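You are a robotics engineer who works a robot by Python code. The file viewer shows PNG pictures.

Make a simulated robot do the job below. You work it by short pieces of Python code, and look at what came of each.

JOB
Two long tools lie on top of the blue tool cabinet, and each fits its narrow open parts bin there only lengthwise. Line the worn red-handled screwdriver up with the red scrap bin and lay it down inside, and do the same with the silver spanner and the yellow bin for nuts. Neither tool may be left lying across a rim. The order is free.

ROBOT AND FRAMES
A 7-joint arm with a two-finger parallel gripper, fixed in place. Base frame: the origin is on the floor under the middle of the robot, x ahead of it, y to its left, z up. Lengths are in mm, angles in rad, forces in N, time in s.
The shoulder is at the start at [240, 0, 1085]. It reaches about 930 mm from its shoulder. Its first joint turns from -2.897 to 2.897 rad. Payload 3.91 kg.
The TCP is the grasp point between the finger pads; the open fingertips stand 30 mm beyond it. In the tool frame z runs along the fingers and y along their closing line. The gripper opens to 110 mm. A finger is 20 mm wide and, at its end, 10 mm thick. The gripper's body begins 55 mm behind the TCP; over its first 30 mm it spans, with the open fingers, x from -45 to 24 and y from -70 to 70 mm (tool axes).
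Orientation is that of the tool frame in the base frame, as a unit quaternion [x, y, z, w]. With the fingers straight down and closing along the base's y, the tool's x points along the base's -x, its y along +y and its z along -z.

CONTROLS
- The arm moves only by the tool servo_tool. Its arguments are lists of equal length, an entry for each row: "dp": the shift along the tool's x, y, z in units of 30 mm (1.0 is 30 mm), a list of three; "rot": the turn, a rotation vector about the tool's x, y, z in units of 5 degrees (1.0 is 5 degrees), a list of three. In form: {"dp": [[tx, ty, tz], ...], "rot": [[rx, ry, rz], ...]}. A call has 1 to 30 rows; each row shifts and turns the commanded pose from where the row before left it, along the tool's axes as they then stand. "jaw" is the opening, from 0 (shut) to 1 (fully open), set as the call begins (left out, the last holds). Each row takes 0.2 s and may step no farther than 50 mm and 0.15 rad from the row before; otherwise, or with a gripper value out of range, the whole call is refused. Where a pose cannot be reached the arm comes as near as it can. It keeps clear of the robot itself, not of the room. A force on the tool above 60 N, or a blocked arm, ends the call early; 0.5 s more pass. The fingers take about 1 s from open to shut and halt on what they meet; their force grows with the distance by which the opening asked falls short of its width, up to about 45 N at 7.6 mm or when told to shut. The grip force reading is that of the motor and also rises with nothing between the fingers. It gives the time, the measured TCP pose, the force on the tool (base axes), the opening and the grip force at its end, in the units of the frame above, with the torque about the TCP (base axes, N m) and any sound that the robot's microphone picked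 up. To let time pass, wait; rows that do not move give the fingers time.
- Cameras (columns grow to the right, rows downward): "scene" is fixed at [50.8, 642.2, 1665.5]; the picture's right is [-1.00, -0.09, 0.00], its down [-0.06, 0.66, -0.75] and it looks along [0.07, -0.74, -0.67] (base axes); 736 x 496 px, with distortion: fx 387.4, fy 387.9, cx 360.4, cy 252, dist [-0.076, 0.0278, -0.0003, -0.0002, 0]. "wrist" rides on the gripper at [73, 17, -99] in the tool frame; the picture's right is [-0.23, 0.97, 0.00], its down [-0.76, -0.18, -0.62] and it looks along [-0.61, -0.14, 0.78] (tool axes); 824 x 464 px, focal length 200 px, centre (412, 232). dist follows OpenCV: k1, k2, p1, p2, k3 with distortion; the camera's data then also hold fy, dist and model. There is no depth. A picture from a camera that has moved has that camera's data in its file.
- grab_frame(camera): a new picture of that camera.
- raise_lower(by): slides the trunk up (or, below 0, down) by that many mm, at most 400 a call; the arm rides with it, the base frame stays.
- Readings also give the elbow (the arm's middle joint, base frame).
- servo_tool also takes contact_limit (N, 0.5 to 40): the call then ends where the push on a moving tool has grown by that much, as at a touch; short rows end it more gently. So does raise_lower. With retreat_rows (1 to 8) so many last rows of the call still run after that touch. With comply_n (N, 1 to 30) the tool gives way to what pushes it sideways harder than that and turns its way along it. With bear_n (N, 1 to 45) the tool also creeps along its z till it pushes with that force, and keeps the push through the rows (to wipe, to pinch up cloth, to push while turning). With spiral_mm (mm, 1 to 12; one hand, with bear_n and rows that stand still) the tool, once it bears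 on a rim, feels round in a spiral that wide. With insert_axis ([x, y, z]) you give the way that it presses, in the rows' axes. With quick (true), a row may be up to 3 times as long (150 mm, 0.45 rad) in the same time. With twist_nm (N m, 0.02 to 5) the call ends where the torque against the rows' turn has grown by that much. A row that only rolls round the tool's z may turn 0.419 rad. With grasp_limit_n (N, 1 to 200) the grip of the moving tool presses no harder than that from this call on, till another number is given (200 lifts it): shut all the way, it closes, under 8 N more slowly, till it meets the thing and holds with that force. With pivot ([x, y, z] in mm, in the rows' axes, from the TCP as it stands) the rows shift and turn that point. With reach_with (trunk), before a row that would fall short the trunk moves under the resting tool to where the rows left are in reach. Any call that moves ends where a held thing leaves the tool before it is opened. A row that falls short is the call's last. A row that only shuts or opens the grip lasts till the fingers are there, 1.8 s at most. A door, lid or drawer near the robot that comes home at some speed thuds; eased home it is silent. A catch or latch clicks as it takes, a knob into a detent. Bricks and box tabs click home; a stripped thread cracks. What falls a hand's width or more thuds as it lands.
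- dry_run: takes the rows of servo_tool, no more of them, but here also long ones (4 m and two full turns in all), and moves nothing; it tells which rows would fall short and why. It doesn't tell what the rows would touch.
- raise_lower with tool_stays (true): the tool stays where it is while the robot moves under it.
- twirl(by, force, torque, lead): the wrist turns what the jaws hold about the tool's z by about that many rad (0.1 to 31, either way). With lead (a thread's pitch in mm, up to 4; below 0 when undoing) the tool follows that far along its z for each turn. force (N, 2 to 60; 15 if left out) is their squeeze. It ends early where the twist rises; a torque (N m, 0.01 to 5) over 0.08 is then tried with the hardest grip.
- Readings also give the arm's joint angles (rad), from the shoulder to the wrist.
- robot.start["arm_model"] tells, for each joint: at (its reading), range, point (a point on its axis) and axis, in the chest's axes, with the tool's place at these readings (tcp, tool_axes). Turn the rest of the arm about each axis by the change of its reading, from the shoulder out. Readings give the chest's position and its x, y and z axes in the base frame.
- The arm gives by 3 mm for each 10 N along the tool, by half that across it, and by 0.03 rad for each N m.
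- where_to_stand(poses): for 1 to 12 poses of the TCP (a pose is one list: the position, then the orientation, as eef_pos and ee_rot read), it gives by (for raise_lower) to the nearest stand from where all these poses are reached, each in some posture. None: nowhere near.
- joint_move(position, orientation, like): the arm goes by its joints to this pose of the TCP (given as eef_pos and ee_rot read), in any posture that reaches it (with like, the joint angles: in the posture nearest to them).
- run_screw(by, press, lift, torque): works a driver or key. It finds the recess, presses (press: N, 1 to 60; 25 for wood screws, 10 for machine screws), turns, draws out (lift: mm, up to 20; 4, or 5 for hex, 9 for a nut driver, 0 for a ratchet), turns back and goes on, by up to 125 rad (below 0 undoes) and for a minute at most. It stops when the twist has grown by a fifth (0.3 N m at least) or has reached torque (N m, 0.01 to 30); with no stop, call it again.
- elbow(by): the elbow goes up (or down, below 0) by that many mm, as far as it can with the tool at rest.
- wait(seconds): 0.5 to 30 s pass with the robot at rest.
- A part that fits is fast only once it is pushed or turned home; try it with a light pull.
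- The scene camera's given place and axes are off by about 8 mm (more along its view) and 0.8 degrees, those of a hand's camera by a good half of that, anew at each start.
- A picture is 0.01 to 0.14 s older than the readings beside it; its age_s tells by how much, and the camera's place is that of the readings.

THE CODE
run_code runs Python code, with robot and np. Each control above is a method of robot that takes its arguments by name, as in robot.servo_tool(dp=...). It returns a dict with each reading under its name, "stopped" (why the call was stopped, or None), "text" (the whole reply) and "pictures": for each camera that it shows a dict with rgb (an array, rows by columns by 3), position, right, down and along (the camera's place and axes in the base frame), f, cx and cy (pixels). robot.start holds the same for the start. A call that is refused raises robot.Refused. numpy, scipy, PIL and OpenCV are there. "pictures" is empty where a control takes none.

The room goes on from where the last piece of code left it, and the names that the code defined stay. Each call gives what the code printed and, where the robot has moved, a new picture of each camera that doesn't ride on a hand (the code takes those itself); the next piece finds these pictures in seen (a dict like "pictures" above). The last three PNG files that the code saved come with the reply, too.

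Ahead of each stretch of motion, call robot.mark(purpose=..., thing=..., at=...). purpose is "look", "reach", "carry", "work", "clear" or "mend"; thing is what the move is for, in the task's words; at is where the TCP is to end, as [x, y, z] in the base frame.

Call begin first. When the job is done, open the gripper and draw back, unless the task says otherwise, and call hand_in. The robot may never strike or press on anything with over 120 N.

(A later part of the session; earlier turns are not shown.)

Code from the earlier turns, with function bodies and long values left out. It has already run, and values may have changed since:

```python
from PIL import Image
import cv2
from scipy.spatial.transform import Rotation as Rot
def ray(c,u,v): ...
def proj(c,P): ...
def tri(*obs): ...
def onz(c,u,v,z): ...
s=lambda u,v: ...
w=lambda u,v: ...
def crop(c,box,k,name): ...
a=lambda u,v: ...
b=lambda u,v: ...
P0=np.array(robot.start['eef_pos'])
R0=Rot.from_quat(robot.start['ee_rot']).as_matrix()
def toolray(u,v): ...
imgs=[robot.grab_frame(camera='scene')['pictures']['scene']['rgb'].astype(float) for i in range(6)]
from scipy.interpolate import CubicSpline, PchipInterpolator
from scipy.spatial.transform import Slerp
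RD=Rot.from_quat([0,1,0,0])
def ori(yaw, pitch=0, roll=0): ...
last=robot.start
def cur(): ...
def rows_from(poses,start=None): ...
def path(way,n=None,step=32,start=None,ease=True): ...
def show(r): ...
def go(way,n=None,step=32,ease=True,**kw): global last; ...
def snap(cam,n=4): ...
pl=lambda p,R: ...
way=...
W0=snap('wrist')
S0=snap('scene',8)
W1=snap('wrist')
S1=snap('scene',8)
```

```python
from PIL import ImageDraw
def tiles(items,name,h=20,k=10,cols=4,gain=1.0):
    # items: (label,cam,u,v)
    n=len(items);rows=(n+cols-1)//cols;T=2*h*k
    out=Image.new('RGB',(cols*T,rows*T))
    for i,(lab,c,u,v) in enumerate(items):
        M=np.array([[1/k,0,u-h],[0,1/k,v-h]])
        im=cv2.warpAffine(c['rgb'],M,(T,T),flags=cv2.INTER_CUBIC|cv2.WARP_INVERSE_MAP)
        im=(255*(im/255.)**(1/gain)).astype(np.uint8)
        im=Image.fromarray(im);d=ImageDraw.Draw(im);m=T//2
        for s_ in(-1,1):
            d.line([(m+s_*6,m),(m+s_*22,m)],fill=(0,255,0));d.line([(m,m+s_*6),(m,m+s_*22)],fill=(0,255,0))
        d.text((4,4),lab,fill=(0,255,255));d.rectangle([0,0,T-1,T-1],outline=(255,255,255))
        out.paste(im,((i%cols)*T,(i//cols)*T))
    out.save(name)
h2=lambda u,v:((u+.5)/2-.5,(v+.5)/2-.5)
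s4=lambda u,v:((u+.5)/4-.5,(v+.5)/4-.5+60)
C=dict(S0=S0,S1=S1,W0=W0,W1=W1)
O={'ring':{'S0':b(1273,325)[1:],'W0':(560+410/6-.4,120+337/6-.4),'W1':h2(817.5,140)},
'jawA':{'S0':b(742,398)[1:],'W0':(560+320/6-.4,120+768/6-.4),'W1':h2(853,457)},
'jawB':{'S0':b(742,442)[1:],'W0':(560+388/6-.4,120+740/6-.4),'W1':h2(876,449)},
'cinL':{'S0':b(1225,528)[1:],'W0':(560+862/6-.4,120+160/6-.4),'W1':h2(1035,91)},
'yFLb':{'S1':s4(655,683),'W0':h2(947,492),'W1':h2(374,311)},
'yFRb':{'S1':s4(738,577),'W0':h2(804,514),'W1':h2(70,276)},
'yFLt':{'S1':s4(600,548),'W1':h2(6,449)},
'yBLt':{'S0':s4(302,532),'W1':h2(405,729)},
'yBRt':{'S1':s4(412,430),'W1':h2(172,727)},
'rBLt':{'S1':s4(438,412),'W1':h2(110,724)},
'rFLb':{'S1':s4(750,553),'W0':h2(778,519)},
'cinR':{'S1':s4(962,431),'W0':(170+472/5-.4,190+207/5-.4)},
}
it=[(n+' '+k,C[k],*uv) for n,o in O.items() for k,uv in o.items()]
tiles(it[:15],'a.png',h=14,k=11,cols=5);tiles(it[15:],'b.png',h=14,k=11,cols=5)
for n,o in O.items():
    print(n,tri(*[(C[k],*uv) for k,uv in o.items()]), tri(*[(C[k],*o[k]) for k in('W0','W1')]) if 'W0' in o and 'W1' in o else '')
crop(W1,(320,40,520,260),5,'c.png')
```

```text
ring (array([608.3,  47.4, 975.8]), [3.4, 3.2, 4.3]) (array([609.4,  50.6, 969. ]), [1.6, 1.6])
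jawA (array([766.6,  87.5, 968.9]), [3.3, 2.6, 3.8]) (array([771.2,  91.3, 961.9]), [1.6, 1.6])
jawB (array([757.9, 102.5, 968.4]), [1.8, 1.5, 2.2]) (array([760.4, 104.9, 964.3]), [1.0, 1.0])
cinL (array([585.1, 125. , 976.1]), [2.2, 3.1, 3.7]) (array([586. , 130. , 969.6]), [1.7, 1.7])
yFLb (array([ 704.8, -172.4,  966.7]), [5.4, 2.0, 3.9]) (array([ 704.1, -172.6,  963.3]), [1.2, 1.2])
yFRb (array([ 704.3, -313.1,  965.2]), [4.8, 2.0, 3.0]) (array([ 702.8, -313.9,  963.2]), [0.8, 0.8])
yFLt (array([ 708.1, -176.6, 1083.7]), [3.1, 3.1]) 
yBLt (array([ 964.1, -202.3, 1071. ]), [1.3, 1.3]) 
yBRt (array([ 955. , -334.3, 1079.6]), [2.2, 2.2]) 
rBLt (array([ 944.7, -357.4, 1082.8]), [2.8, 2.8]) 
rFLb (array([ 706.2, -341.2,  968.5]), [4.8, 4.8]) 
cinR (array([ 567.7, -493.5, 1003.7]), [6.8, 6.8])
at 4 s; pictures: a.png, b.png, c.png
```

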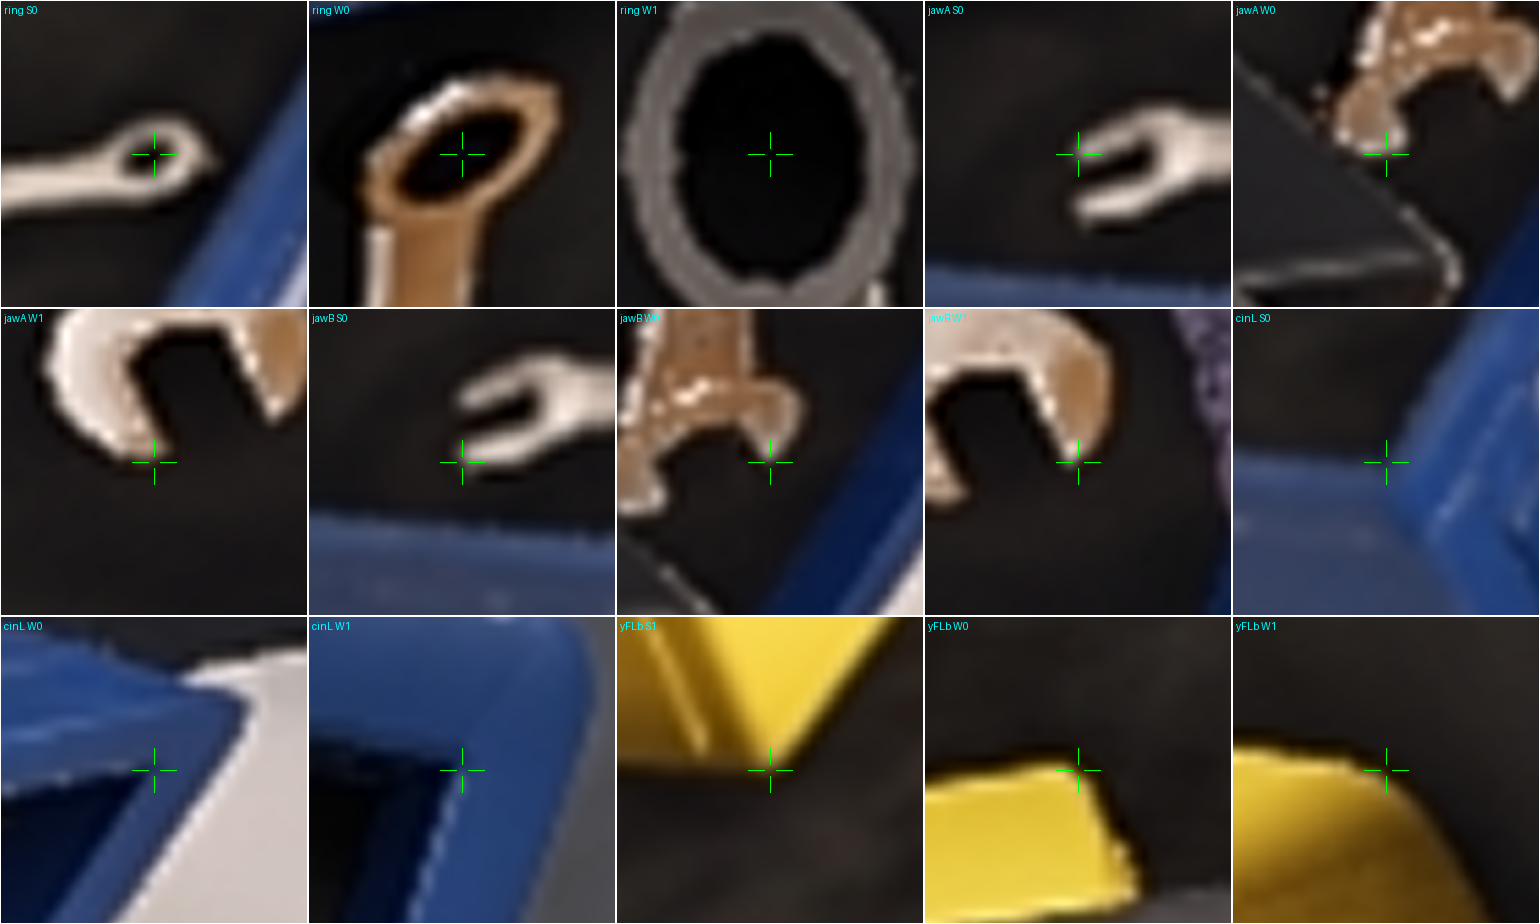

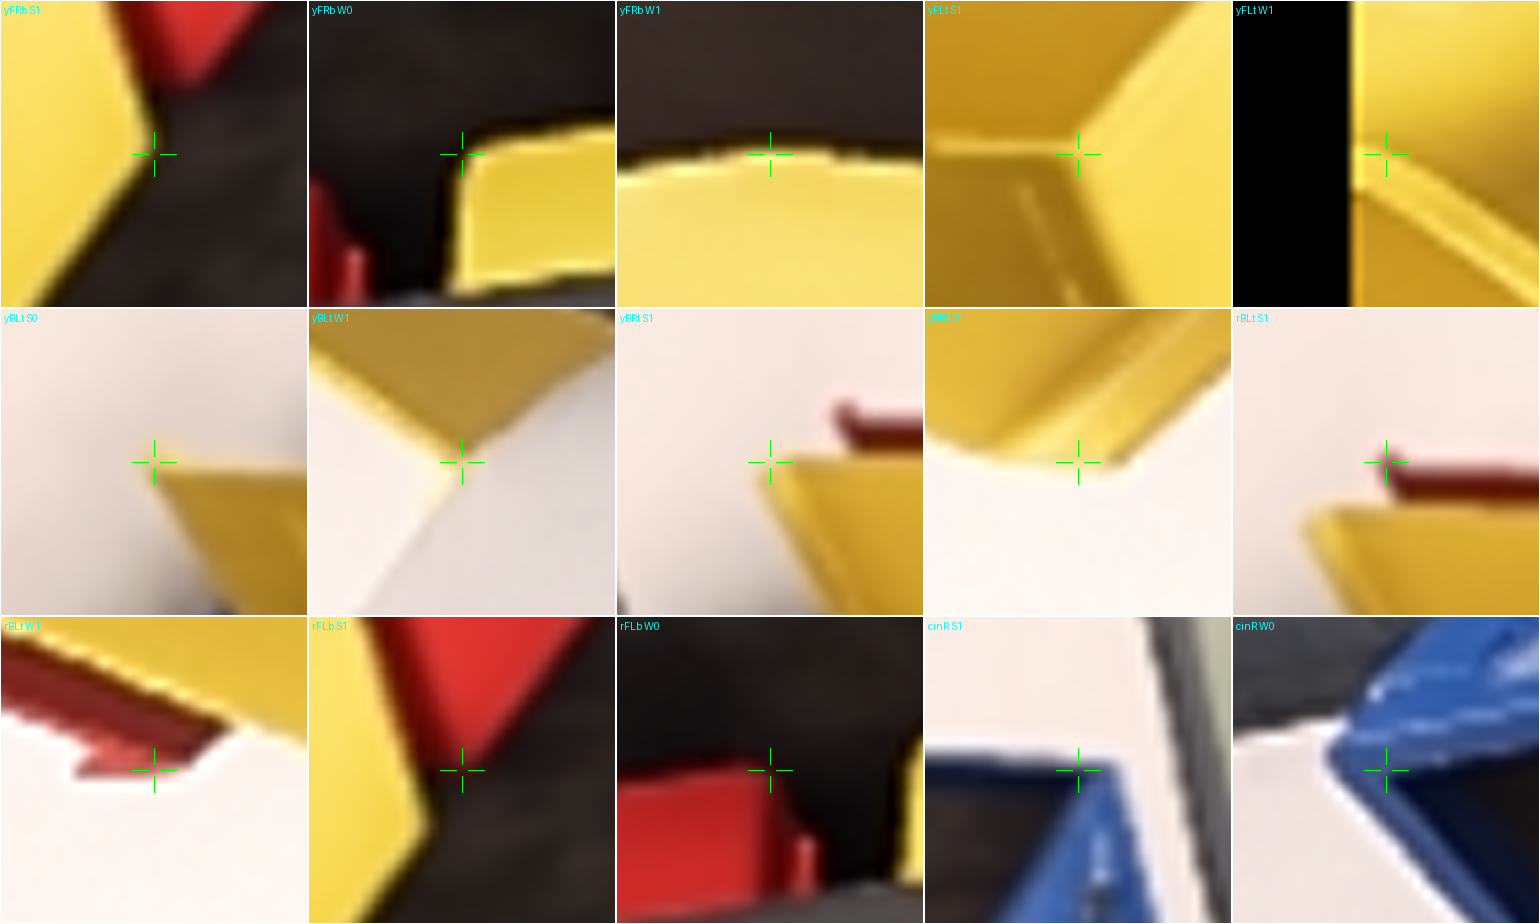

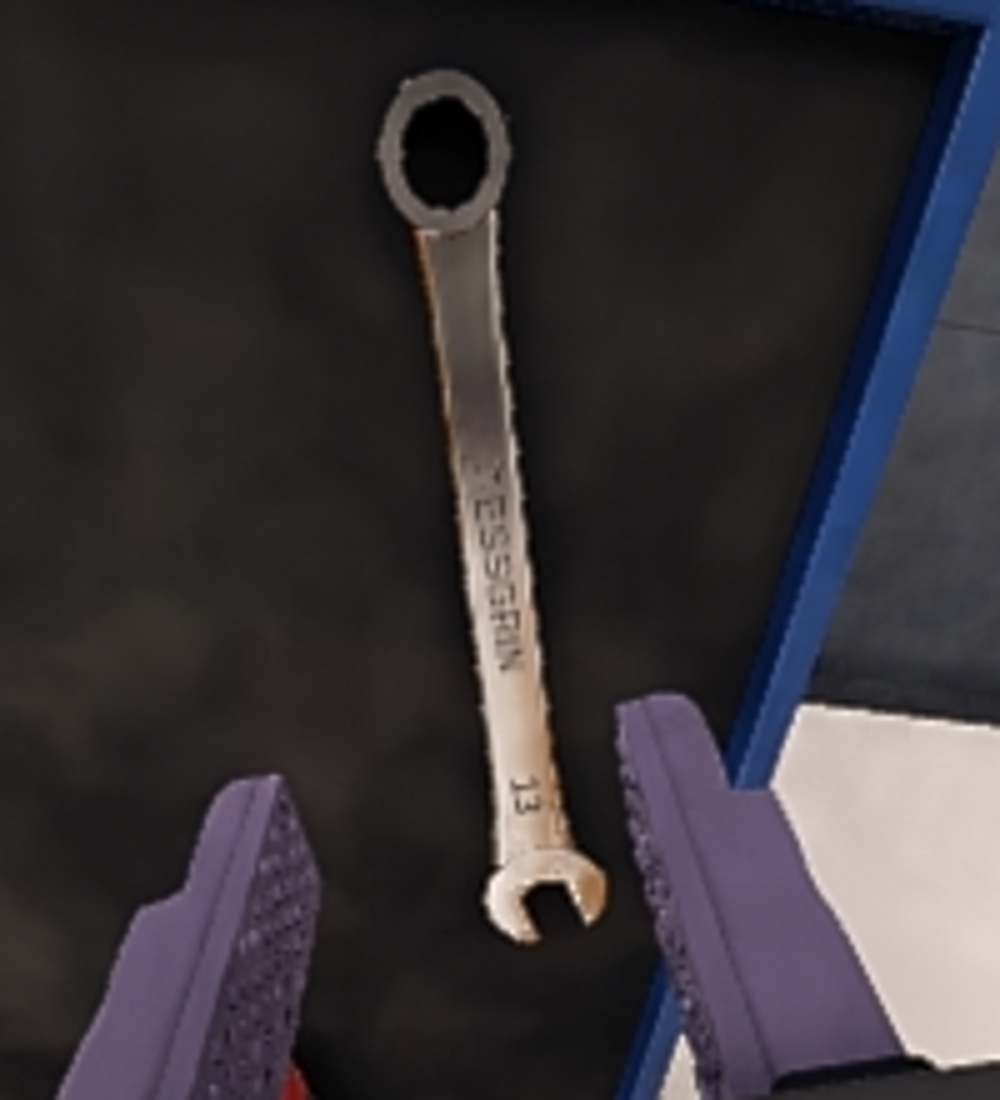

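```python
from scipy.optimize import least_squares
c5=lambda x0,y0,u,v:(x0+u/5-.4,y0+v/5-.4)
FO=[('W1',+1,-46.3/2,c5(320,40,279,774)),('W1',+1,46.3/2,c5(320,40,615,705)),('W1',-1,-46.3/2,c5(320,40,322,878)),
    ('W0',1,55,c5(480,150,57,102)),('W0',-1,55,c5(480,150,49,224)),('W0',1,-55,c5(170,190,823,66)),('W0',-1,-55,c5(170,190,883,162))]
RO=[(-1,h2(422,697)),(1,h2(1278,601))]
def adj(k,x):
    c=dict(C[k])
    if k[0]=='S': dR=Rot.from_rotvec(x[3:6]);dt=x[0:3]
    else:
        p,R=c['tcp'];dR=Rot.from_rotvec(R.apply(x[9:12]));dt=R.apply(x[6:9])
    c['position']=c['position']+dt
    for a_ in('right','down','along'):c[a_]=dR.apply(c[a_])
    return c
O['cinL']['S0']=(O['cinL']['S0'][0]+.4,O['cinL']['S0'][1])
EQ=[(['yFLb','yFRb','rFLb'],.7),(['yFLt','yBLt','yBRt','rBLt'],1.5),(['cinL','cinR'],1)]
def ba(verbose=True):
    names=list(O);P=np.array([tri(*[(C[k],*uv) for k,uv in O[n].items()])[0] for n in names])
    x0=np.r_[np.zeros(12),10,30,24,57,-75,P.ravel()]
    def res(x):
        cs={k:adj(k,x) for k in C};P=dict(zip(names,x[17:].reshape(-1,3)));r=[]
        for n in names:
            for k,uv in O[n].items(): r+=list((proj(cs[k],P[n])[0]-uv)/0.6)
        for k,sx,y,uv in FO:
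            p,R=C[k]['tcp'];r+=list((proj(cs[k],p+R.apply([sx*x[12],y,x[13]]))[0]-uv)/0.7)
        for sy,uv in RO:
            p,R=C['W0']['tcp'];r+=list((proj(cs['W0'],p+R.apply([x[14],sy*x[15],x[16]]))[0]-uv)/1.0)
        for ns,sg in EQ:
            z=np.array([P[n][2] for n in ns]);r+=list((z-z.mean())/sg)
        r+=list(x[0:3]/7)+list(x[3:6]/.01)+list(x[6:9]/3)+list(x[9:12]/.006)+[(x[12]-10)/.7,(x[13]-30)/.7,(x[14]-24)/.7]
        return np.array(r)
    sol=least_squares(res,x0,loss='soft_l1',x_scale='jac');x=sol.x
    sd=np.sqrt(np.diag(np.linalg.inv(sol.jac.T@sol.jac)))
    P=dict(zip(names,x[17:].reshape(-1,3)));cs={k:adj(k,x) for k in C}
    if verbose:
        np.set_printoptions(suppress=True,linewidth=200)
        print('cost',sol.cost,len(sol.fun));print(x[:17].round(4));print(sd[:17].round(4))
        for i,n in enumerate(names):print(n,P[n].round(1),sd[17+3*i:20+3*i].round(1),{k:(proj(cs[k],P[n])[0]-uv).round(1).tolist() for k,uv in O[n].items()})
    return x,P,cs
X,PT,CS=ba()
for z in (963,966,969):
    print(z,[onz(CS['W1'],*c5(320,40,*p),z)[:2].tolist() for p in [(443,68),(444,152),(430,330),(503,322),(470,600),(537,592),(495,830),(566,820),(535,943)]])
```

```text
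cost 19.862180498834817 102
[ -1.4699  12.323   -0.537    0.0054  -0.0022  -0.0055  -3.7081  -1.2674   2.5716  -0.0046  -0.0013  -0.0117   9.1817  29.8875  22.382   53.6695 -73.5352]
[5.4699 4.9554 5.7441 0.0042 0.0053 0.0033 0.6563 0.3732 1.089  0.0021 0.0035 0.0015 0.2411 0.7041 1.2682 1.2519 1.2257]
ring [611.9  52.4 967.7] [0.6 0.5 1.6] {'S0': [-0.1, 0.4], 'W0': [0.1, 0.1], 'W1': [-0.1, -0.0]}
jawA [770.9  93.8 962.8] [1.5 0.9 2. ] {'S0': [0.3, 0.3], 'W0': [0.2, -0.3], 'W1': [-0.2, 0.4]}
jawB [761.6 108.4 963.4] [1.5 1.2 2.3] {'S0': [0.1, -0.7], 'W0': [-0.4, -0.2], 'W1': [0.6, 0.2]}
cinL [587.6 131.6 967.9] [0.6 0.7 1.7] {'S0': [-0.4, 0.2], 'W0': [0.1, 0.1], 'W1': [-0.1, -0.1]}
yFLb [ 709.6 -169.4  959.5] [1.  1.  1.4] {'S1': [0.4, 0.1], 'W0': [-0.2, -0.5], 'W1': [0.1, 0.2]}
yFRb [ 710.2 -310.6  958.9] [1.2 1.6 1.5] {'S1': [-0.3, -0.6], 'W0': [0.3, -0.2], 'W1': [-0.1, 0.1]}
yFLt [ 712.2 -173.6 1078. ] [2.4 5.4 2.6] {'S1': [-0.2, -0.5], 'W1': [0.0, -0.1]}
yBLt [ 943.4 -178.9 1076.1] [8.4 6.  3.1] {'S0': [1.1, -0.0], 'W1': [0.1, 0.5]}
yBRt [ 949.9 -318.4 1077.9] [6.5 7.3 2.6] {'S1': [-0.6, 0.1], 'W1': [-0.1, -0.2]}
rBLt [ 944.9 -347.5 1078.9] [6.5 8.  2.6] {'S1': [-0.6, -0.2], 'W1': [-0.0, -0.4]}
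rFLb [ 711.5 -339.2  959.3] [2.1 1.5 1.6] {'S1': [-0.0, 0.2], 'W0': [-0.1, 0.0]}
cinR [ 587.  -528.6  968.1] [2.3 3.1 2.2] {'S1': [1.1, 0.4], 'W0': [0.1, 0.3]}
963 [[601.9, 51.1], [612.1, 52.4], [636.8, 52.7], [634.0, 65.4], [683.2, 65.9], [679.9, 79.4], [737.2, 79.0], [732.3, 95.5], [769.9, 94.4]]
966 [[602.1, 51.1], [612.1, 52.4], [636.5, 52.7], [633.7, 65.3], [682.2, 65.8], [678.9, 79.1], [735.4, 78.7], [730.6, 95.0], [767.7, 93.9]]
969 [[602.3, 51.2], [612.1, 52.5], [636.2, 52.8], [633.4, 65.1], [681.2, 65.6], [678.0, 78.7], [733.7, 78.4], [728.9, 94.4], [765.4, 93.3]]
at 4 s; pictures: none, as the robot has not moved
```

```python
robot.mark(purpose='reach',thing='silver spanner',at=[687,74,990])
go([([687,74,1001],ori(15.9))],n=5,jaw=0.34)
rw=rows_from(path([([687,74,985],ori(15.9))],n=10,ease=False))
rw['dp'].append([0,0,-1.2/30]);rw['rot'].append([0,0,0])
last=robot.servo_tool(**rw,contact_limit=3,retreat_rows=1);print(last['text'])
W2=snap('wrist');crop(W2,(0,0,824,464),2,'a.png')
```

```text
clock: 5.2
eef_pos: [687.6, 72.5, 1001.1]
ee_rot: [-0.14, 0.99, 0.003, 0.002]
wrist_force: [-0.4, 0.4, 0.0]
torque: [-0.01, -0.03, 0.0]
opening: 37.3
gripper_force: 0.1
joint angles: [-1.143, 1.731, 1.358, 1.925, 1.349, 1.714, 2.044]
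elbow: [417.8, 307.4, 1150.8]
joints allow a turn about the tool's z of: [0.873, -5.061]
trunk travel left (down, up): [-600.0, 83.0]
chest position: [139.8, -0.2, 1083.6]
chest axes: [[1.0, 0.0, 0.0001], [0.0, 1.0, 0.0], [-0.0001, 0.0, 1.0]]
clock: 8.1
eef_pos: [687.1, 75.3, 992.0]
ee_rot: [-0.142, 0.99, -0.002, 0.002]
wrist_force: [0.3, -0.2, 0.4]
torque: [-0.02, 0.0, 0.01]
opening: 37.3
gripper_force: 0.0
joint angles: [-1.152, 1.714, 1.372, 1.936, 1.367, 1.696, 2.047]
elbow: [415.0, 308.8, 1141.0]
joints allow a turn about the tool's z of: [0.873, -5.061]
a touch in row 10; it went on from row 11
trunk travel left (down, up): [-599.0, 84.0]
chest position: [139.9, -0.2, 1083.6]
chest axes: [[1.0, 0.0, 0.0001], [0.0, 1.0, 0.0], [-0.0001, 0.0, 1.0]]
at 8 s; pictures: scene, a.png
```

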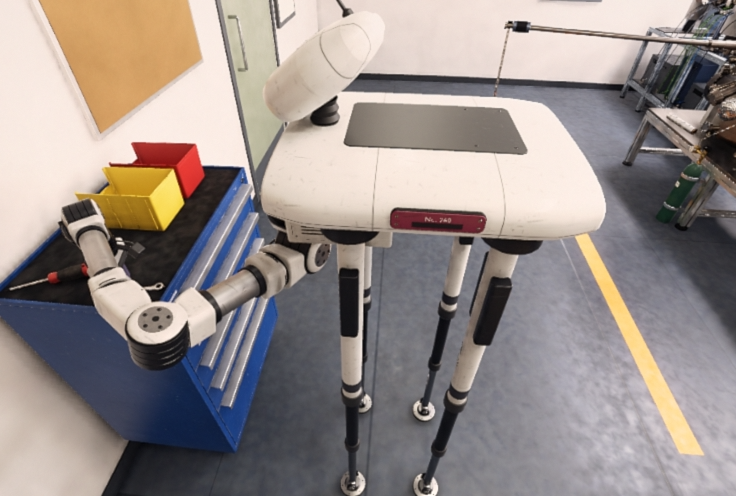

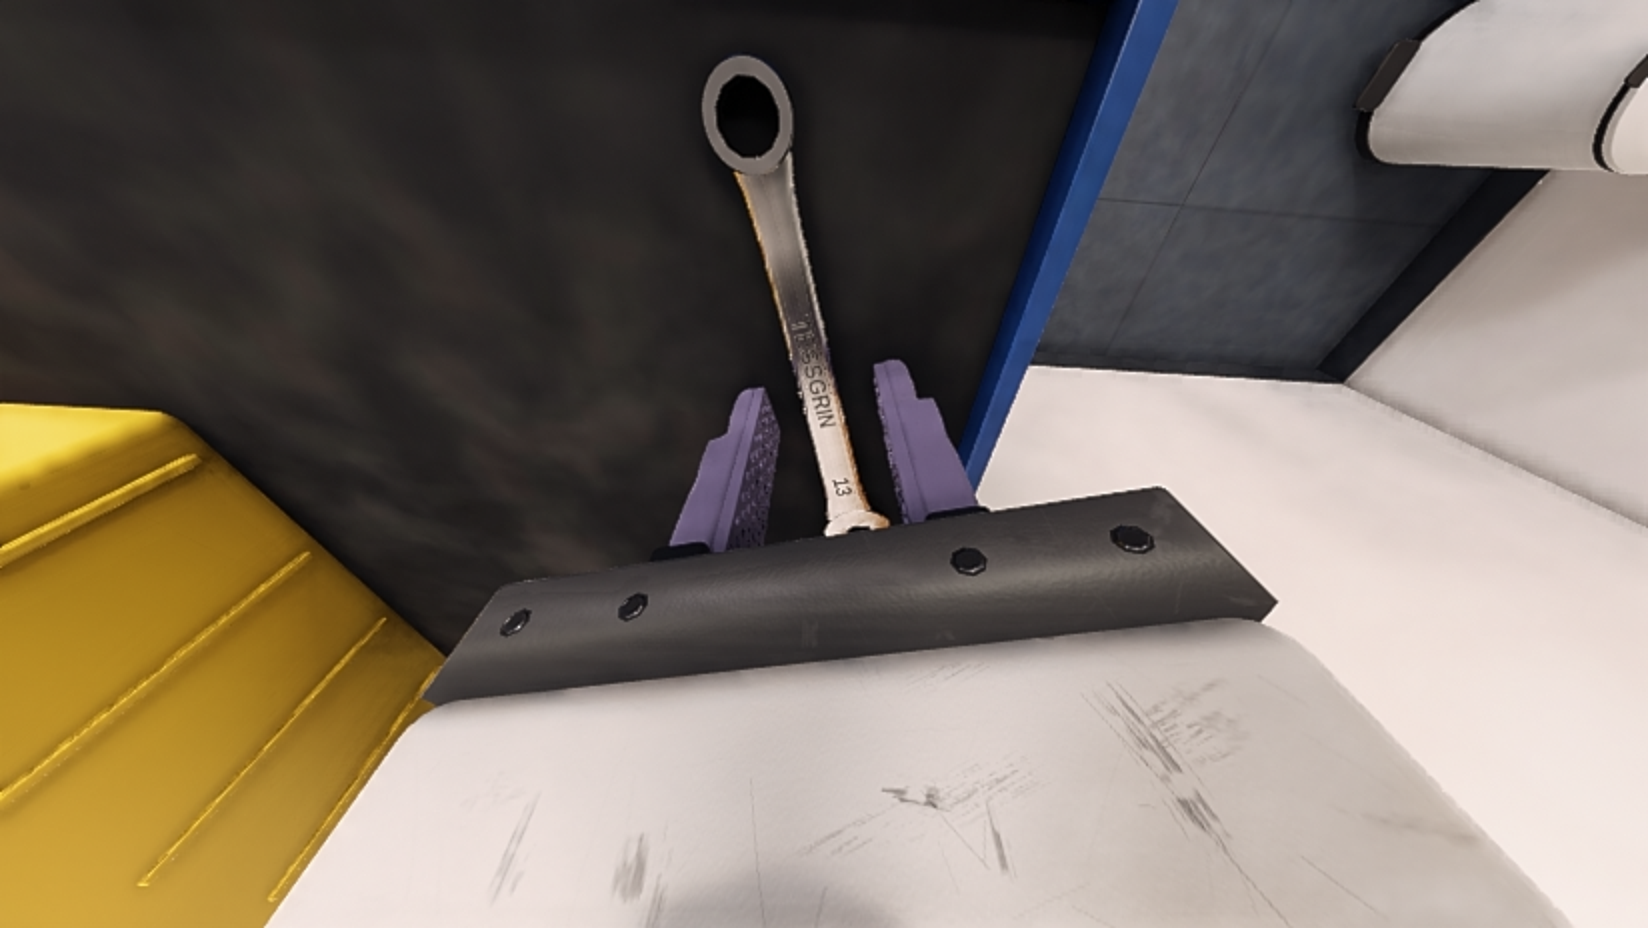

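```python
C['W2']=W2
def ortho(c,x0,x1,y0,y1,z,k):
    xs=np.arange(x0,x1,1/k);ys=np.arange(y1,y0,-1/k);Xg,Yg=np.meshgrid(xs,ys)
    uv=proj(c,np.stack([Xg.ravel(),Yg.ravel(),np.full(Xg.size,z)],1)).reshape(*Xg.shape,2).astype(np.float32)
    return cv2.remap(c['rgb'],uv[...,0],uv[...,1],cv2.INTER_CUBIC)
O['ring']['W2']=h2(747.5,116.5)
O['t13']={'W1':c5(320,40,526,797),'W2':h2(842,487)}
O['tN']={'W1':c5(320,40,511,660),'W2':h2(826,421)}
O['yFLb']['W2']=h2(167,412)
O['rib1']={'W1':h2(391,346),'W2':h2(197,457)}
O['rib2']={'W1':h2(444,435),'W2':h2(308,553)}
O['rib3']={'W1':h2(478,502),'W2':h2(385,619)}
O['rib3t']={'W1':h2(342,643),'W2':h2(141,884)}
X,PT,CS=ba()
Image.fromarray(np.vstack([ortho(CS[k],590,790,30,120,964,6) for k in('W1','W2')])).save('a.png')
```

```text
cost 22.777311347974432 130
[ -1.4182  13.0928   0.1043   0.0055  -0.0014  -0.006   -4.1658  -1.2817   2.4402  -0.005    0.0019  -0.0111   9.1549  29.907   22.1068  53.5502 -73.5709]
[5.4618 4.9342 5.7275 0.0042 0.0053 0.0034 0.5743 0.3603 1.0853 0.0019 0.0025 0.0014 0.2379 0.6992 1.3038 1.2756 1.2489]
ring [611.7  52.5 967.1] [0.5 0.4 1.6] {'S0': [-0.1, 0.4], 'W0': [0.1, 0.0], 'W1': [0.0, -0.0], 'W2': [-0.1, 0.0]}
jawA [770.9  93.8 961.9] [1.5 0.9 2. ] {'S0': [0.3, 0.3], 'W0': [0.2, -0.2], 'W1': [-0.2, 0.4]}
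jawB [761.6 108.5 962.6] [1.5 1.2 2.2] {'S0': [0.1, -0.7], 'W0': [-0.4, -0.1], 'W1': [0.6, 0.1]}
cinL [587.4 131.8 967.5] [0.6 0.7 1.7] {'S0': [-0.4, 0.2], 'W0': [0.1, 0.1], 'W1': [-0.1, -0.1]}
yFLb [ 709.2 -169.7  958.6] [0.8 1.1 1.3] {'S1': [0.5, 0.2], 'W0': [-0.3, -0.5], 'W1': [0.5, -0.1], 'W2': [-0.2, 0.4]}
yFRb [ 709.8 -311.2  958.4] [1.1 1.3 1.4] {'S1': [-0.3, -0.8], 'W0': [0.1, -0.0], 'W1': [0.0, -0.1]}
yFLt [ 712.7 -174.8 1077.5] [2.4 5.5 2.6] {'S1': [-0.2, -0.7], 'W1': [0.0, -0.1]}
yBLt [ 943.3 -178.9 1075.4] [8.4 6.1 3. ] {'S0': [1.1, -0.0], 'W1': [0.1, 0.6]}
yBRt [ 949.7 -318.5 1077.2] [6.6 7.4 2.5] {'S1': [-0.7, 0.2], 'W1': [-0.1, -0.2]}
rBLt [ 944.8 -347.6 1078.3] [6.6 8.1 2.5] {'S1': [-0.6, -0.2], 'W1': [-0.0, -0.4]}
rFLb [ 710.9 -339.2  958.6] [2.  1.4 1.5] {'S1': [0.0, 0.3], 'W0': [-0.1, 0.1]}
cinR [ 586.3 -528.5  967.7] [2.1 3.  2.2] {'S1': [1.1, 0.4], 'W0': [0.1, 0.3]}
t13 [728.3  85.  960.6] [2.4 0.7 3.2] {'W1': [-0.1, -0.0], 'W2': [0.1, 0.0]}
tN [694.8  76.1 962.2] [2.  0.5 3.6] {'W1': [-0.2, -0.1], 'W2': [0.2, 0.1]}
rib1 [ 724.7 -164.6  965.3] [1.1 1.9 1.6] {'W1': [-0.1, -0.3], 'W2': [0.1, 0.2]}
rib2 [ 779.8 -160.6  967.4] [2.1 2.8 2. ] {'W1': [-0.3, -0.8], 'W2': [0.2, 0.4]}
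rib3 [ 843.1 -167.3  963.5] [2.6 2.7 2.1] {'W1': [0.1, 0.1], 'W2': [-0.1, -0.1]}
rib3t [ 841.3 -164.6 1068.8] [1.4 1.4 1.3] {'W1': [-0.1, -0.1], 'W2': [0.0, 0.1]}
at 8 s; pictures: a.png
```

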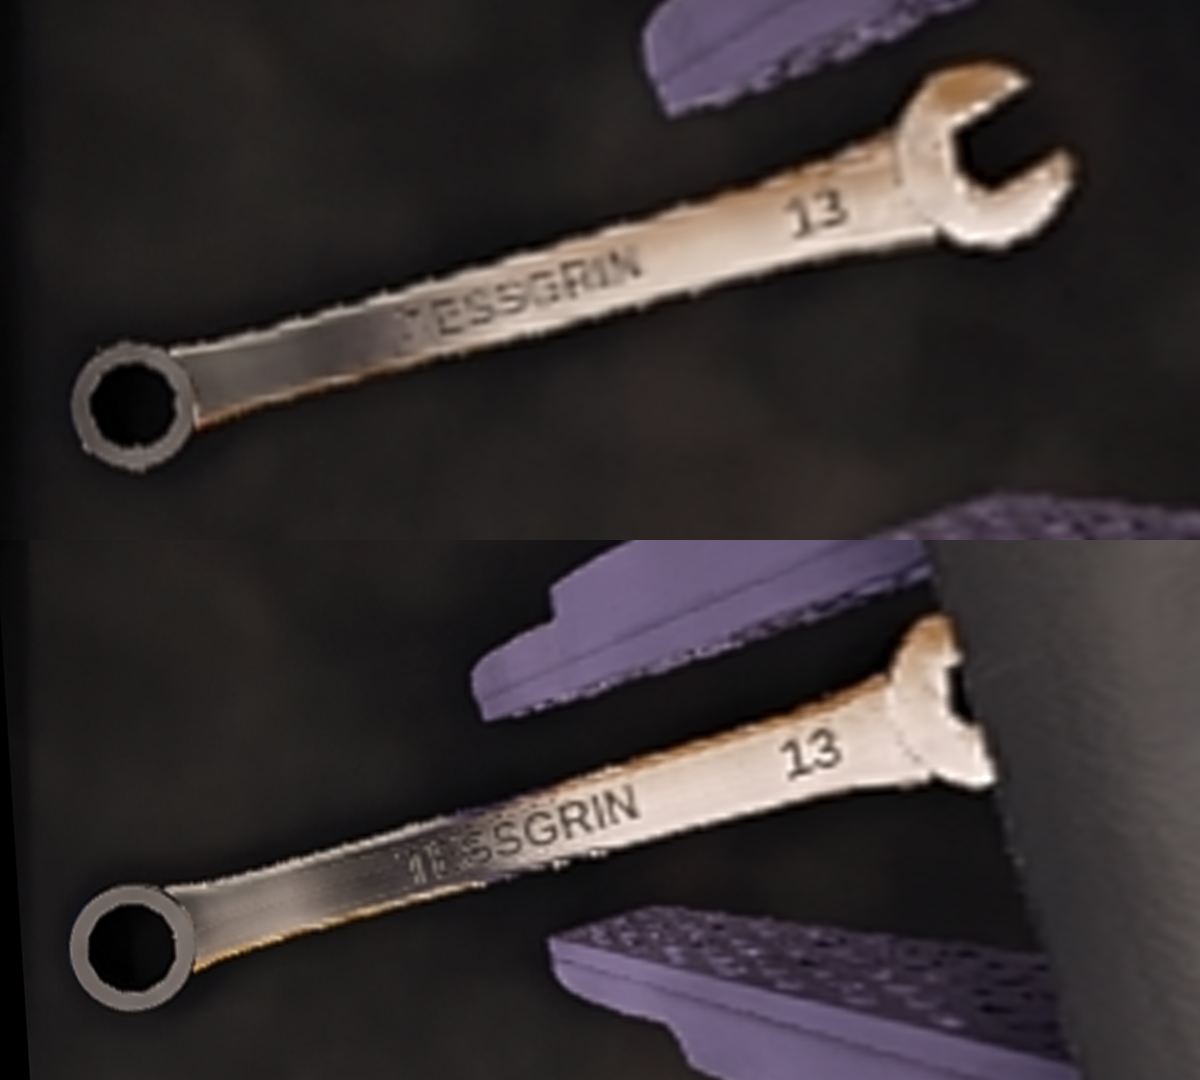

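```python
robot.mark(purpose='reach',thing='silver spanner',at=[687,74,990.4])
go([([687.3,74.1,990.4],cur()[1])],n=1)
if abs(last['wrist_force'][2])<4 and last['eef_pos'][2]<991.2:
    last=robot.servo_tool(dp=[[0,0,0]],rot=[[0,0,0]],jaw=0.0);print(last['text'])
W3=snap('wrist');crop(W3,(300,10,540,290),4,'a.png')
```

```text
clock: 8.6
eef_pos: [687.5, 75.7, 990.5]
ee_rot: [-0.142, 0.99, -0.002, 0.002]
wrist_force: [0.7, 0.4, 0.3]
torque: [0.01, 0.03, 0.0]
opening: 37.3
gripper_force: 0.2
joint angles: [-1.15, 1.712, 1.375, 1.936, 1.367, 1.696, 2.044]
elbow: [416.7, 311.0, 1140.8]
joints allow a turn about the tool's z of: [0.873, -5.061]
trunk travel left (down, up): [-599.0, 84.0]
chest position: [139.9, -0.2, 1083.6]
chest axes: [[1.0, 0.0, 0.0], [0.0, 1.0, 0.0], [0.0, 0.0, 1.0]]
clock: 9.6
eef_pos: [687.5, 75.7, 990.4]
ee_rot: [-0.142, 0.99, -0.002, 0.002]
wrist_force: [-0.1, -0.1, -0.1]
mean force: [0.12, 0.13, 0.1]
torque: [0.02, -0.01, 0.01]
opening: 12.8
gripper_force: 45.1
joint angles: [-1.15, 1.712, 1.375, 1.936, 1.367, 1.695, 2.044]
elbow: [416.7, 311.0, 1140.8]
joints allow a turn about the tool's z of: [0.873, -5.061]
trunk travel left (down, up): [-599.0, 84.0]
chest position: [139.9, -0.2, 1083.6]
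chest axes: [[1.0, 0.0, 0.0], [0.0, 1.0, 0.0], [0.0, 0.0, 1.0]]
at 10 s; pictures: scene, a.png
```

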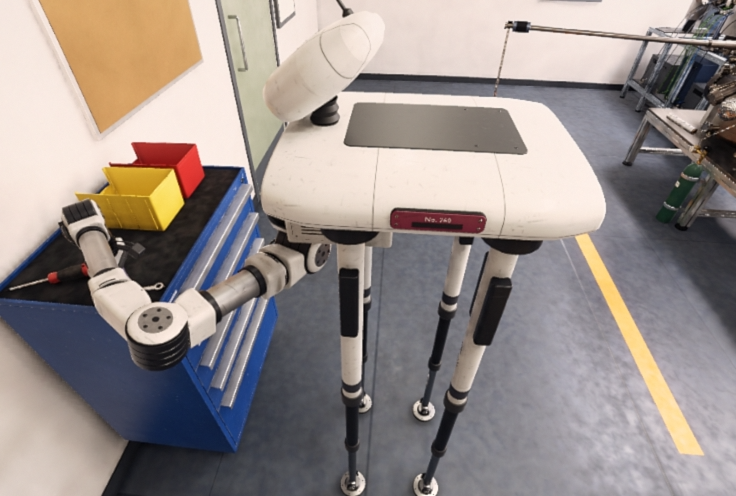

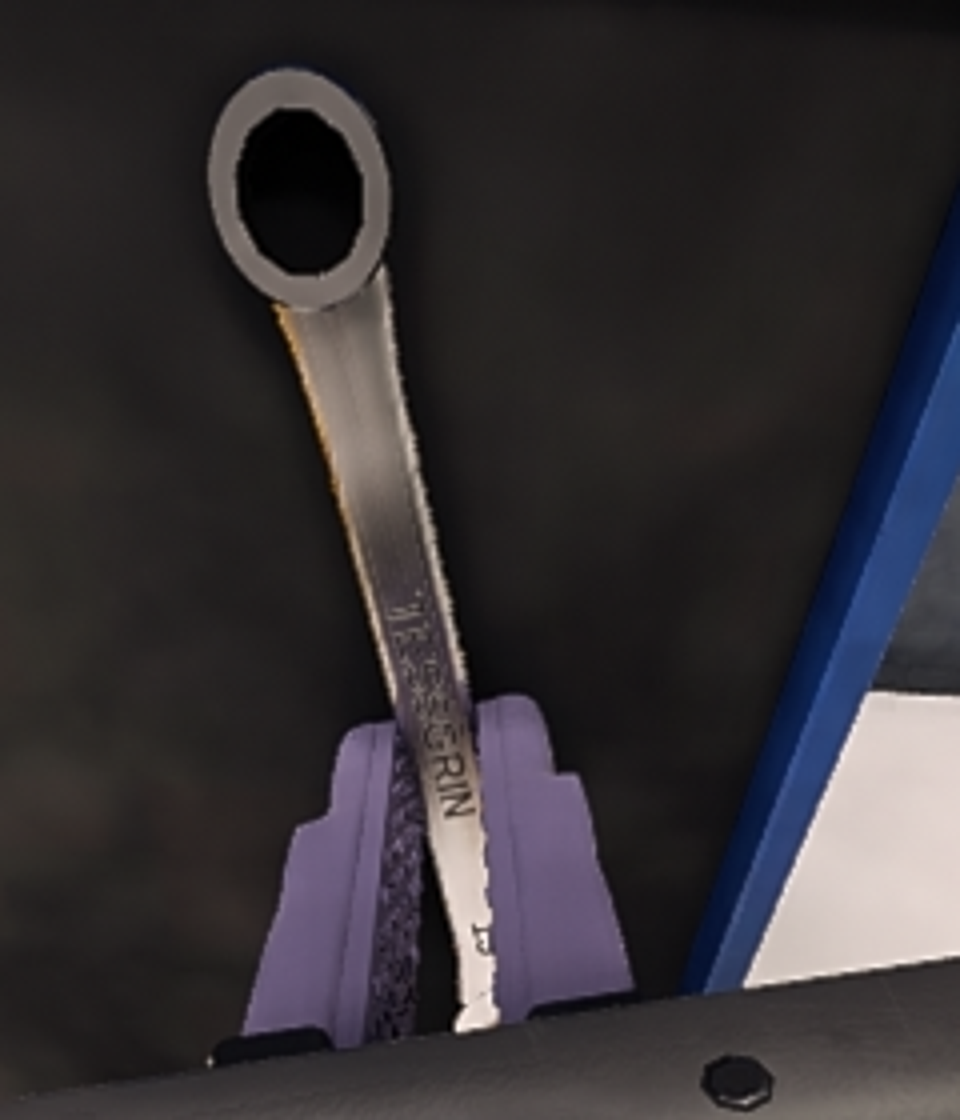

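```python
way=[([689,70,1040],ori(15.5)),([725,-30,1128],ori(11)),([785,-160,1146],ori(3.5)),([824,-242,1138],ori(-1))]
print(robot.dry_run(**rows_from(path(way,step=30)))['text'])
robot.mark(purpose='carry',thing='silver spanner into the yellow bin',at=[824,-242,994])
go(way,step=30)
W4=snap('wrist');S4=snap('scene',8)
crop(W4,(0,0,824,464),2,'a.png');crop(S4,(0,60,300,340),4,'b.png')
```

```text
every row is in reach
clock: 13.8
eef_pos: [822.9, -245.6, 1137.4]
ee_rot: [0.011, 1.0, 0.002, -0.003]
wrist_force: [0.1, -1.1, -0.7]
torque: [0.05, 0.0, -0.03]
opening: 12.8
gripper_force: 45.0
joint angles: [-0.065, 1.981, 1.532, 0.859, 1.276, 1.869, 2.318]
elbow: [571.0, -12.3, 1227.5]
joints allow a turn about the tool's z of: [0.698, -5.411]
trunk travel left (down, up): [-599.0, 84.0]
chest position: [139.7, -0.1, 1082.0]
chest axes: [[1.0, 0.0, -0.0001], [0.0, 1.0, 0.0001], [0.0001, -0.0001, 1.0]]
at 14 s; pictures: scene, a.png, b.png
```

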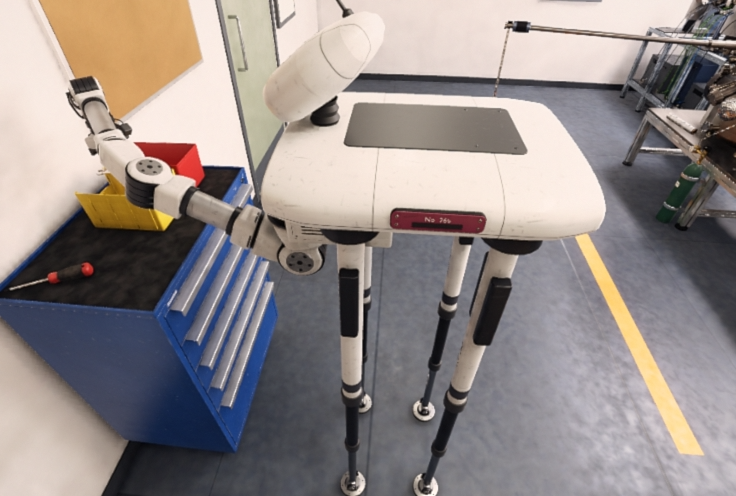

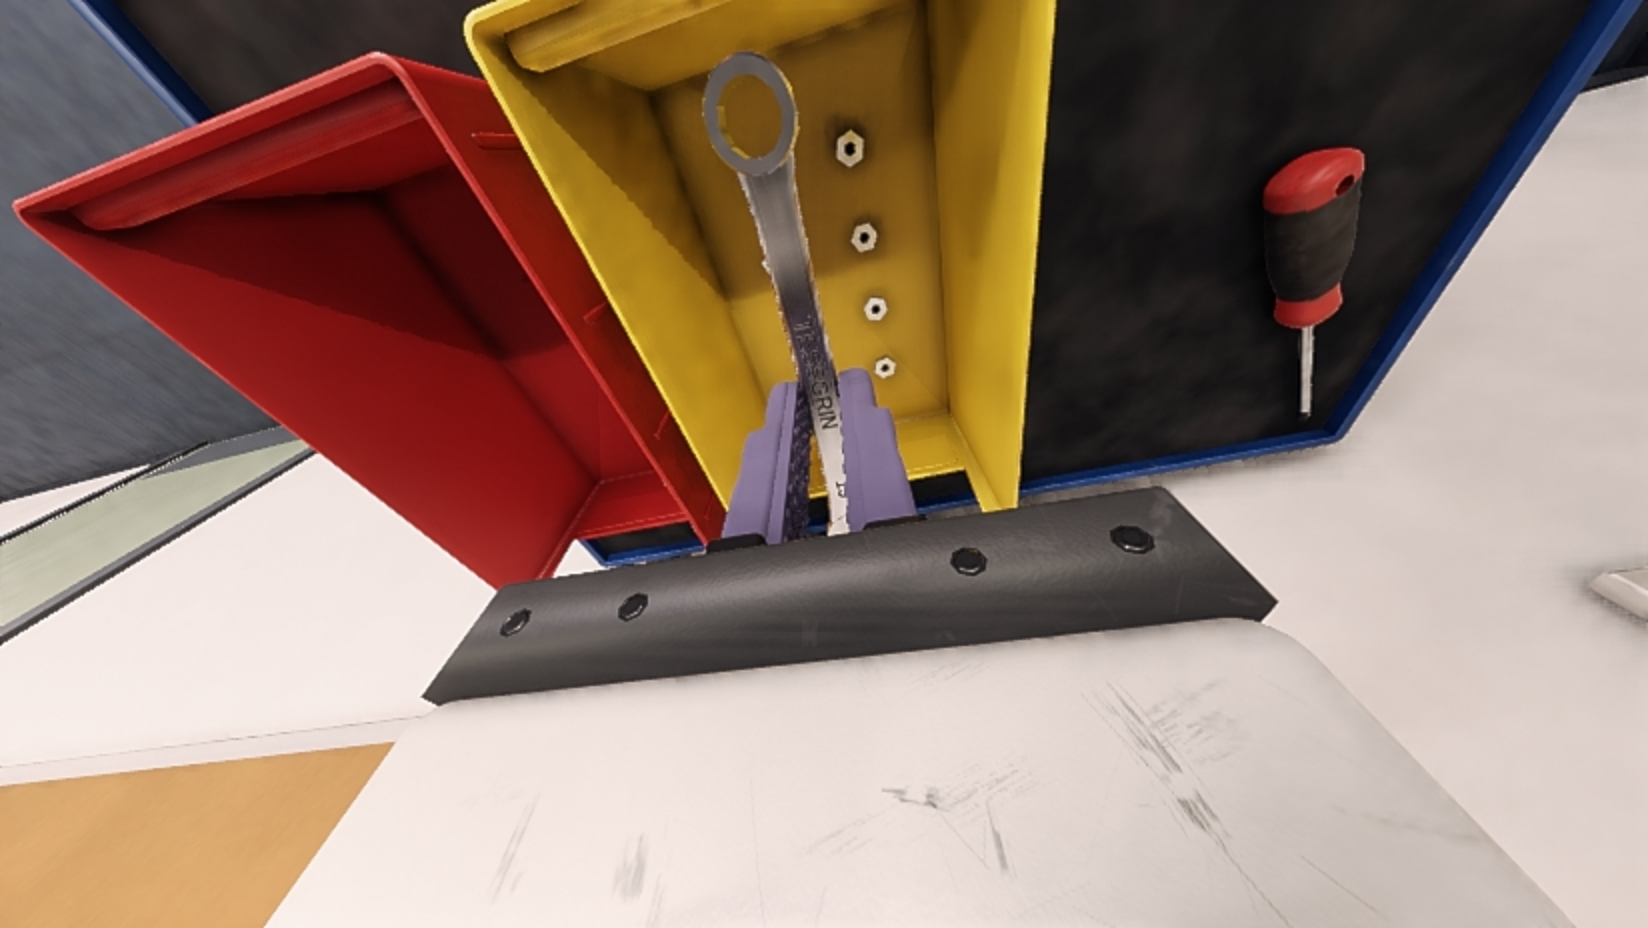

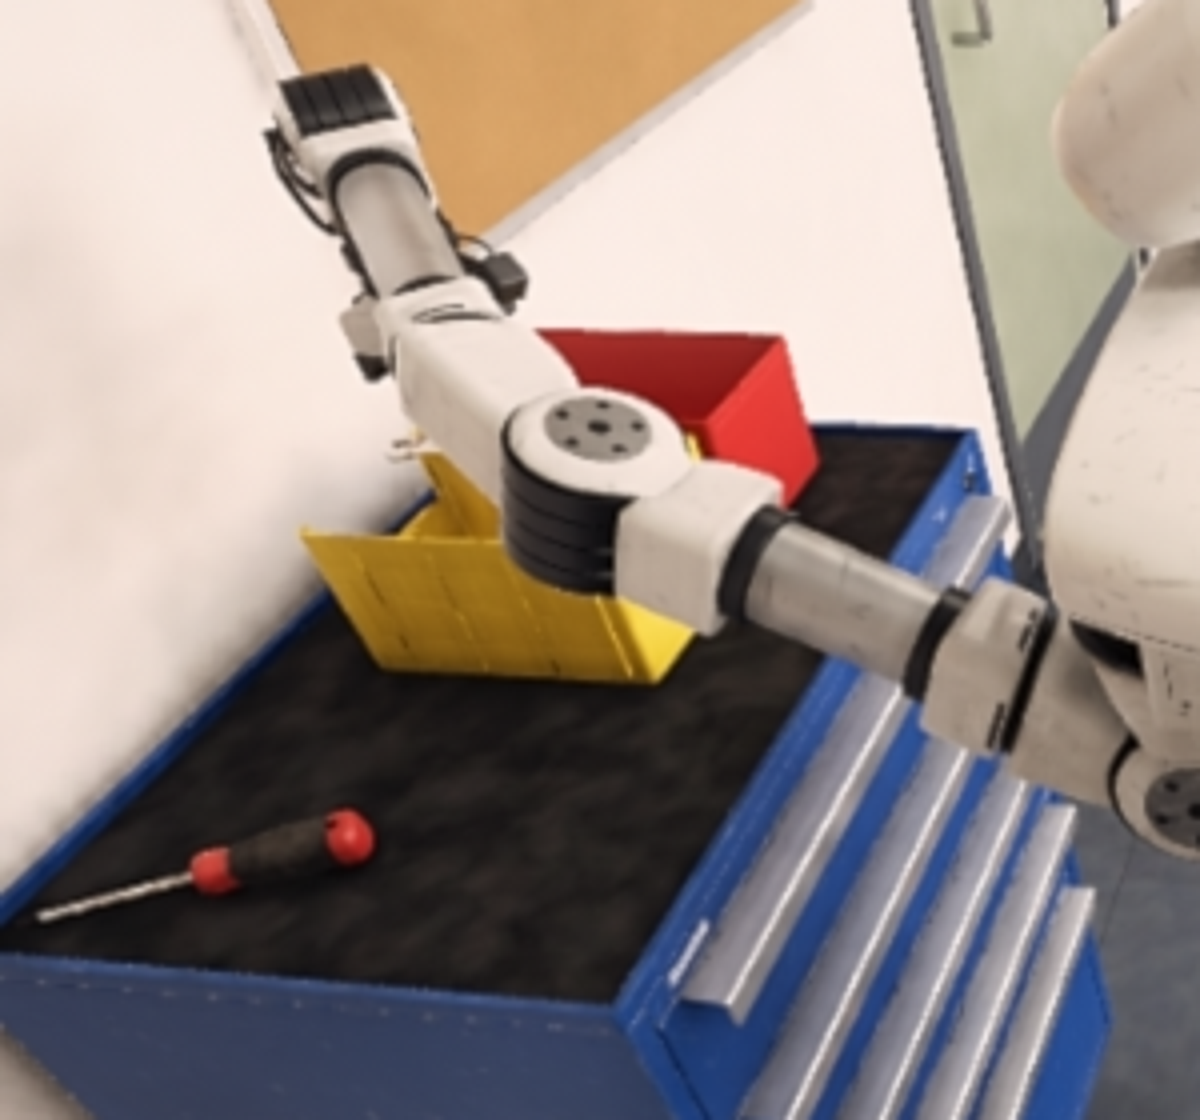

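```python
C['W4']=W4;C['S4']=S4
O['rFLt']={'S1':s4(707,422),'W4':h2(384,53)}
O['rFRt']={'S1':s4(782,336),'W4':h2(15,206)}
O['yFRt']={'S1':s4(692,435),'W4':h2(468,20)}
O['sdtip']={'S4':b(76,356)[1:],'W4':h2(1305,416)}
O['sdhole']={'S4':b(661,168)[1:],'W4':h2(1345,185)}
EQ[1]=(['yFLt','yBLt','yBRt','rBLt','rFLt','rFRt','yFRt'],1.0)
X,PT,CS=ba()
def grid(im,x0,y1,k,st=20):
    im=Image.fromarray(im);d=ImageDraw.Draw(im)
    for x in range(int(np.ceil(x0/st))*st,int(x0+im.width/k),st):
        d.text(((x-x0)*k,2),str(x),fill=(0,255,255))
        for y in range(int(y1//st)*st,int(y1-im.height/k),-st):
            u,v=(x-x0)*k,(y1-y)*k;d.line([(u-3,v),(u+3,v)],fill=(0,255,255));d.line([(u,v-3),(u,v+3)],fill=(0,255,255))
    for y in range(int(y1//st)*st,int(y1-im.height/k),-st): d.text((2,(y1-y)*k),str(y),fill=(0,255,255))
    return im
grid(ortho(CS['W4'],680,980,-510,-150,1079,3),680,-150,3).save('a.png')
grid(ortho(CS['W4'],680,980,-510,-150,963,3),680,-150,3).save('b.png')
crop(W4,(220,0,560,280),4,'c.png')
```

```text
cost 26.980768879803275 153
[ -1.0205  11.4886  -0.2302   0.0072  -0.0018  -0.006   -4.1078  -1.1525   2.4615  -0.0041   0.0015  -0.0112   9.1626  29.9047  21.9795  53.7821 -73.4765]
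[4.4553 4.0562 5.6536 0.0036 0.0046 0.0032 0.5695 0.3416 1.08   0.0017 0.0024 0.0014 0.2397 0.6997 1.3273 1.2744 1.2458]
ring [611.7  52.5 966.8] [0.5 0.4 1.5] {'S0': [-0.0, 0.3], 'W0': [0.1, -0.0], 'W1': [0.1, -0.1], 'W2': [-0.1, 0.1]}
jawA [771.1  93.8 961.7] [1.4 0.9 1.9] {'S0': [0.2, 0.3], 'W0': [0.2, -0.2], 'W1': [-0.2, 0.3]}
jawB [761.8 108.4 962.3] [1.4 1.2 2.2] {'S0': [0.0, -0.7], 'W0': [-0.4, -0.1], 'W1': [0.6, 0.1]}
cinL [587.4 131.8 967.1] [0.6 0.7 1.6] {'S0': [-0.4, 0.3], 'W0': [0.1, -0.0], 'W1': [-0.2, -0.1]}
yFLb [ 709.2 -169.8  958.7] [0.8 1.1 1.3] {'S1': [0.5, -0.2], 'W0': [-0.3, -0.5], 'W1': [0.6, -0.2], 'W2': [-0.2, 0.4]}
yFRb [ 709.8 -311.5  958.6] [1.  1.3 1.4] {'S1': [-0.3, -1.2], 'W0': [0.0, 0.0], 'W1': [0.1, -0.2]}
yFLt [ 710.4 -169.4 1079.9] [1.8 4.  2. ] {'S1': [-0.8, -0.6], 'W1': [0.0, -0.1]}
yBLt [ 933.8 -171.8 1079. ] [6.6 4.5 2.3] {'S0': [1.7, 0.2], 'W1': [0.1, 1.0]}
yBRt [ 943.1 -310.9 1079.7] [5.  5.5 2. ] {'S1': [-0.6, 0.4], 'W1': [-0.2, -0.1]}
rBLt [ 939.9 -341.6 1080.2] [4.6 5.6 1.9] {'S1': [-0.7, -0.1], 'W1': [-0.1, -0.3]}
rFLb [ 710.9 -339.2  958.6] [1.9 1.4 1.5] {'S1': [-0.0, -0.1], 'W0': [0.0, -0.0]}
cinR [ 586.8 -529.3  967.1] [2.  2.9 2.1] {'S1': [1.1, -0.0], 'W0': [0.1, 0.2]}
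t13 [728.4  85.1 960.4] [2.4 0.6 3.2] {'W1': [-0.1, -0.0], 'W2': [0.1, 0.0]}
tN [694.9  76.1 961.9] [2.  0.5 3.6] {'W1': [-0.2, -0.1], 'W2': [0.1, 0.0]}
rib1 [ 724.8 -164.7  965.5] [1.1 1.9 1.6] {'W1': [-0.1, -0.3], 'W2': [0.1, 0.2]}
rib2 [ 779.8 -160.7  967.6] [2.1 2.8 2. ] {'W1': [-0.3, -0.8], 'W2': [0.2, 0.4]}
rib3 [ 843.2 -167.4  963.8] [2.6 2.7 2.1] {'W1': [0.1, 0.1], 'W2': [-0.1, -0.1]}
rib3t [ 841.3 -164.6 1069.1] [1.4 1.4 1.2] {'W1': [-0.1, -0.1], 'W2': [0.0, 0.0]}
rFLt [ 707.3 -337.7 1080.1] [0.8 1.2 1.9] {'S1': [0.1, 0.1], 'W4': [0.0, 0.0]}
rFRt [ 708.  -482.  1080.1] [0.9 2.6 1.9] {'S1': [0.2, -0.0], 'W4': [0.0, -0.0]}
yFRt [ 707.5 -311.3 1080.2] [0.8 1.  2. ] {'S1': [-0.0, 1.2], 'W4': [-0.0, 0.0]}
sdtip [1001.3   99.9  965.6] [1.7 1.8 2.2] {'S4': [-0.5, -0.3], 'W4': [-0.1, -0.4]}
sdhole [829.7  24.3 989.5] [0.9 1.4 1.9] {'S4': [0.6, 0.1], 'W4': [0.1, 0.2]}
at 14 s; pictures: a.png, b.png, c.png
```

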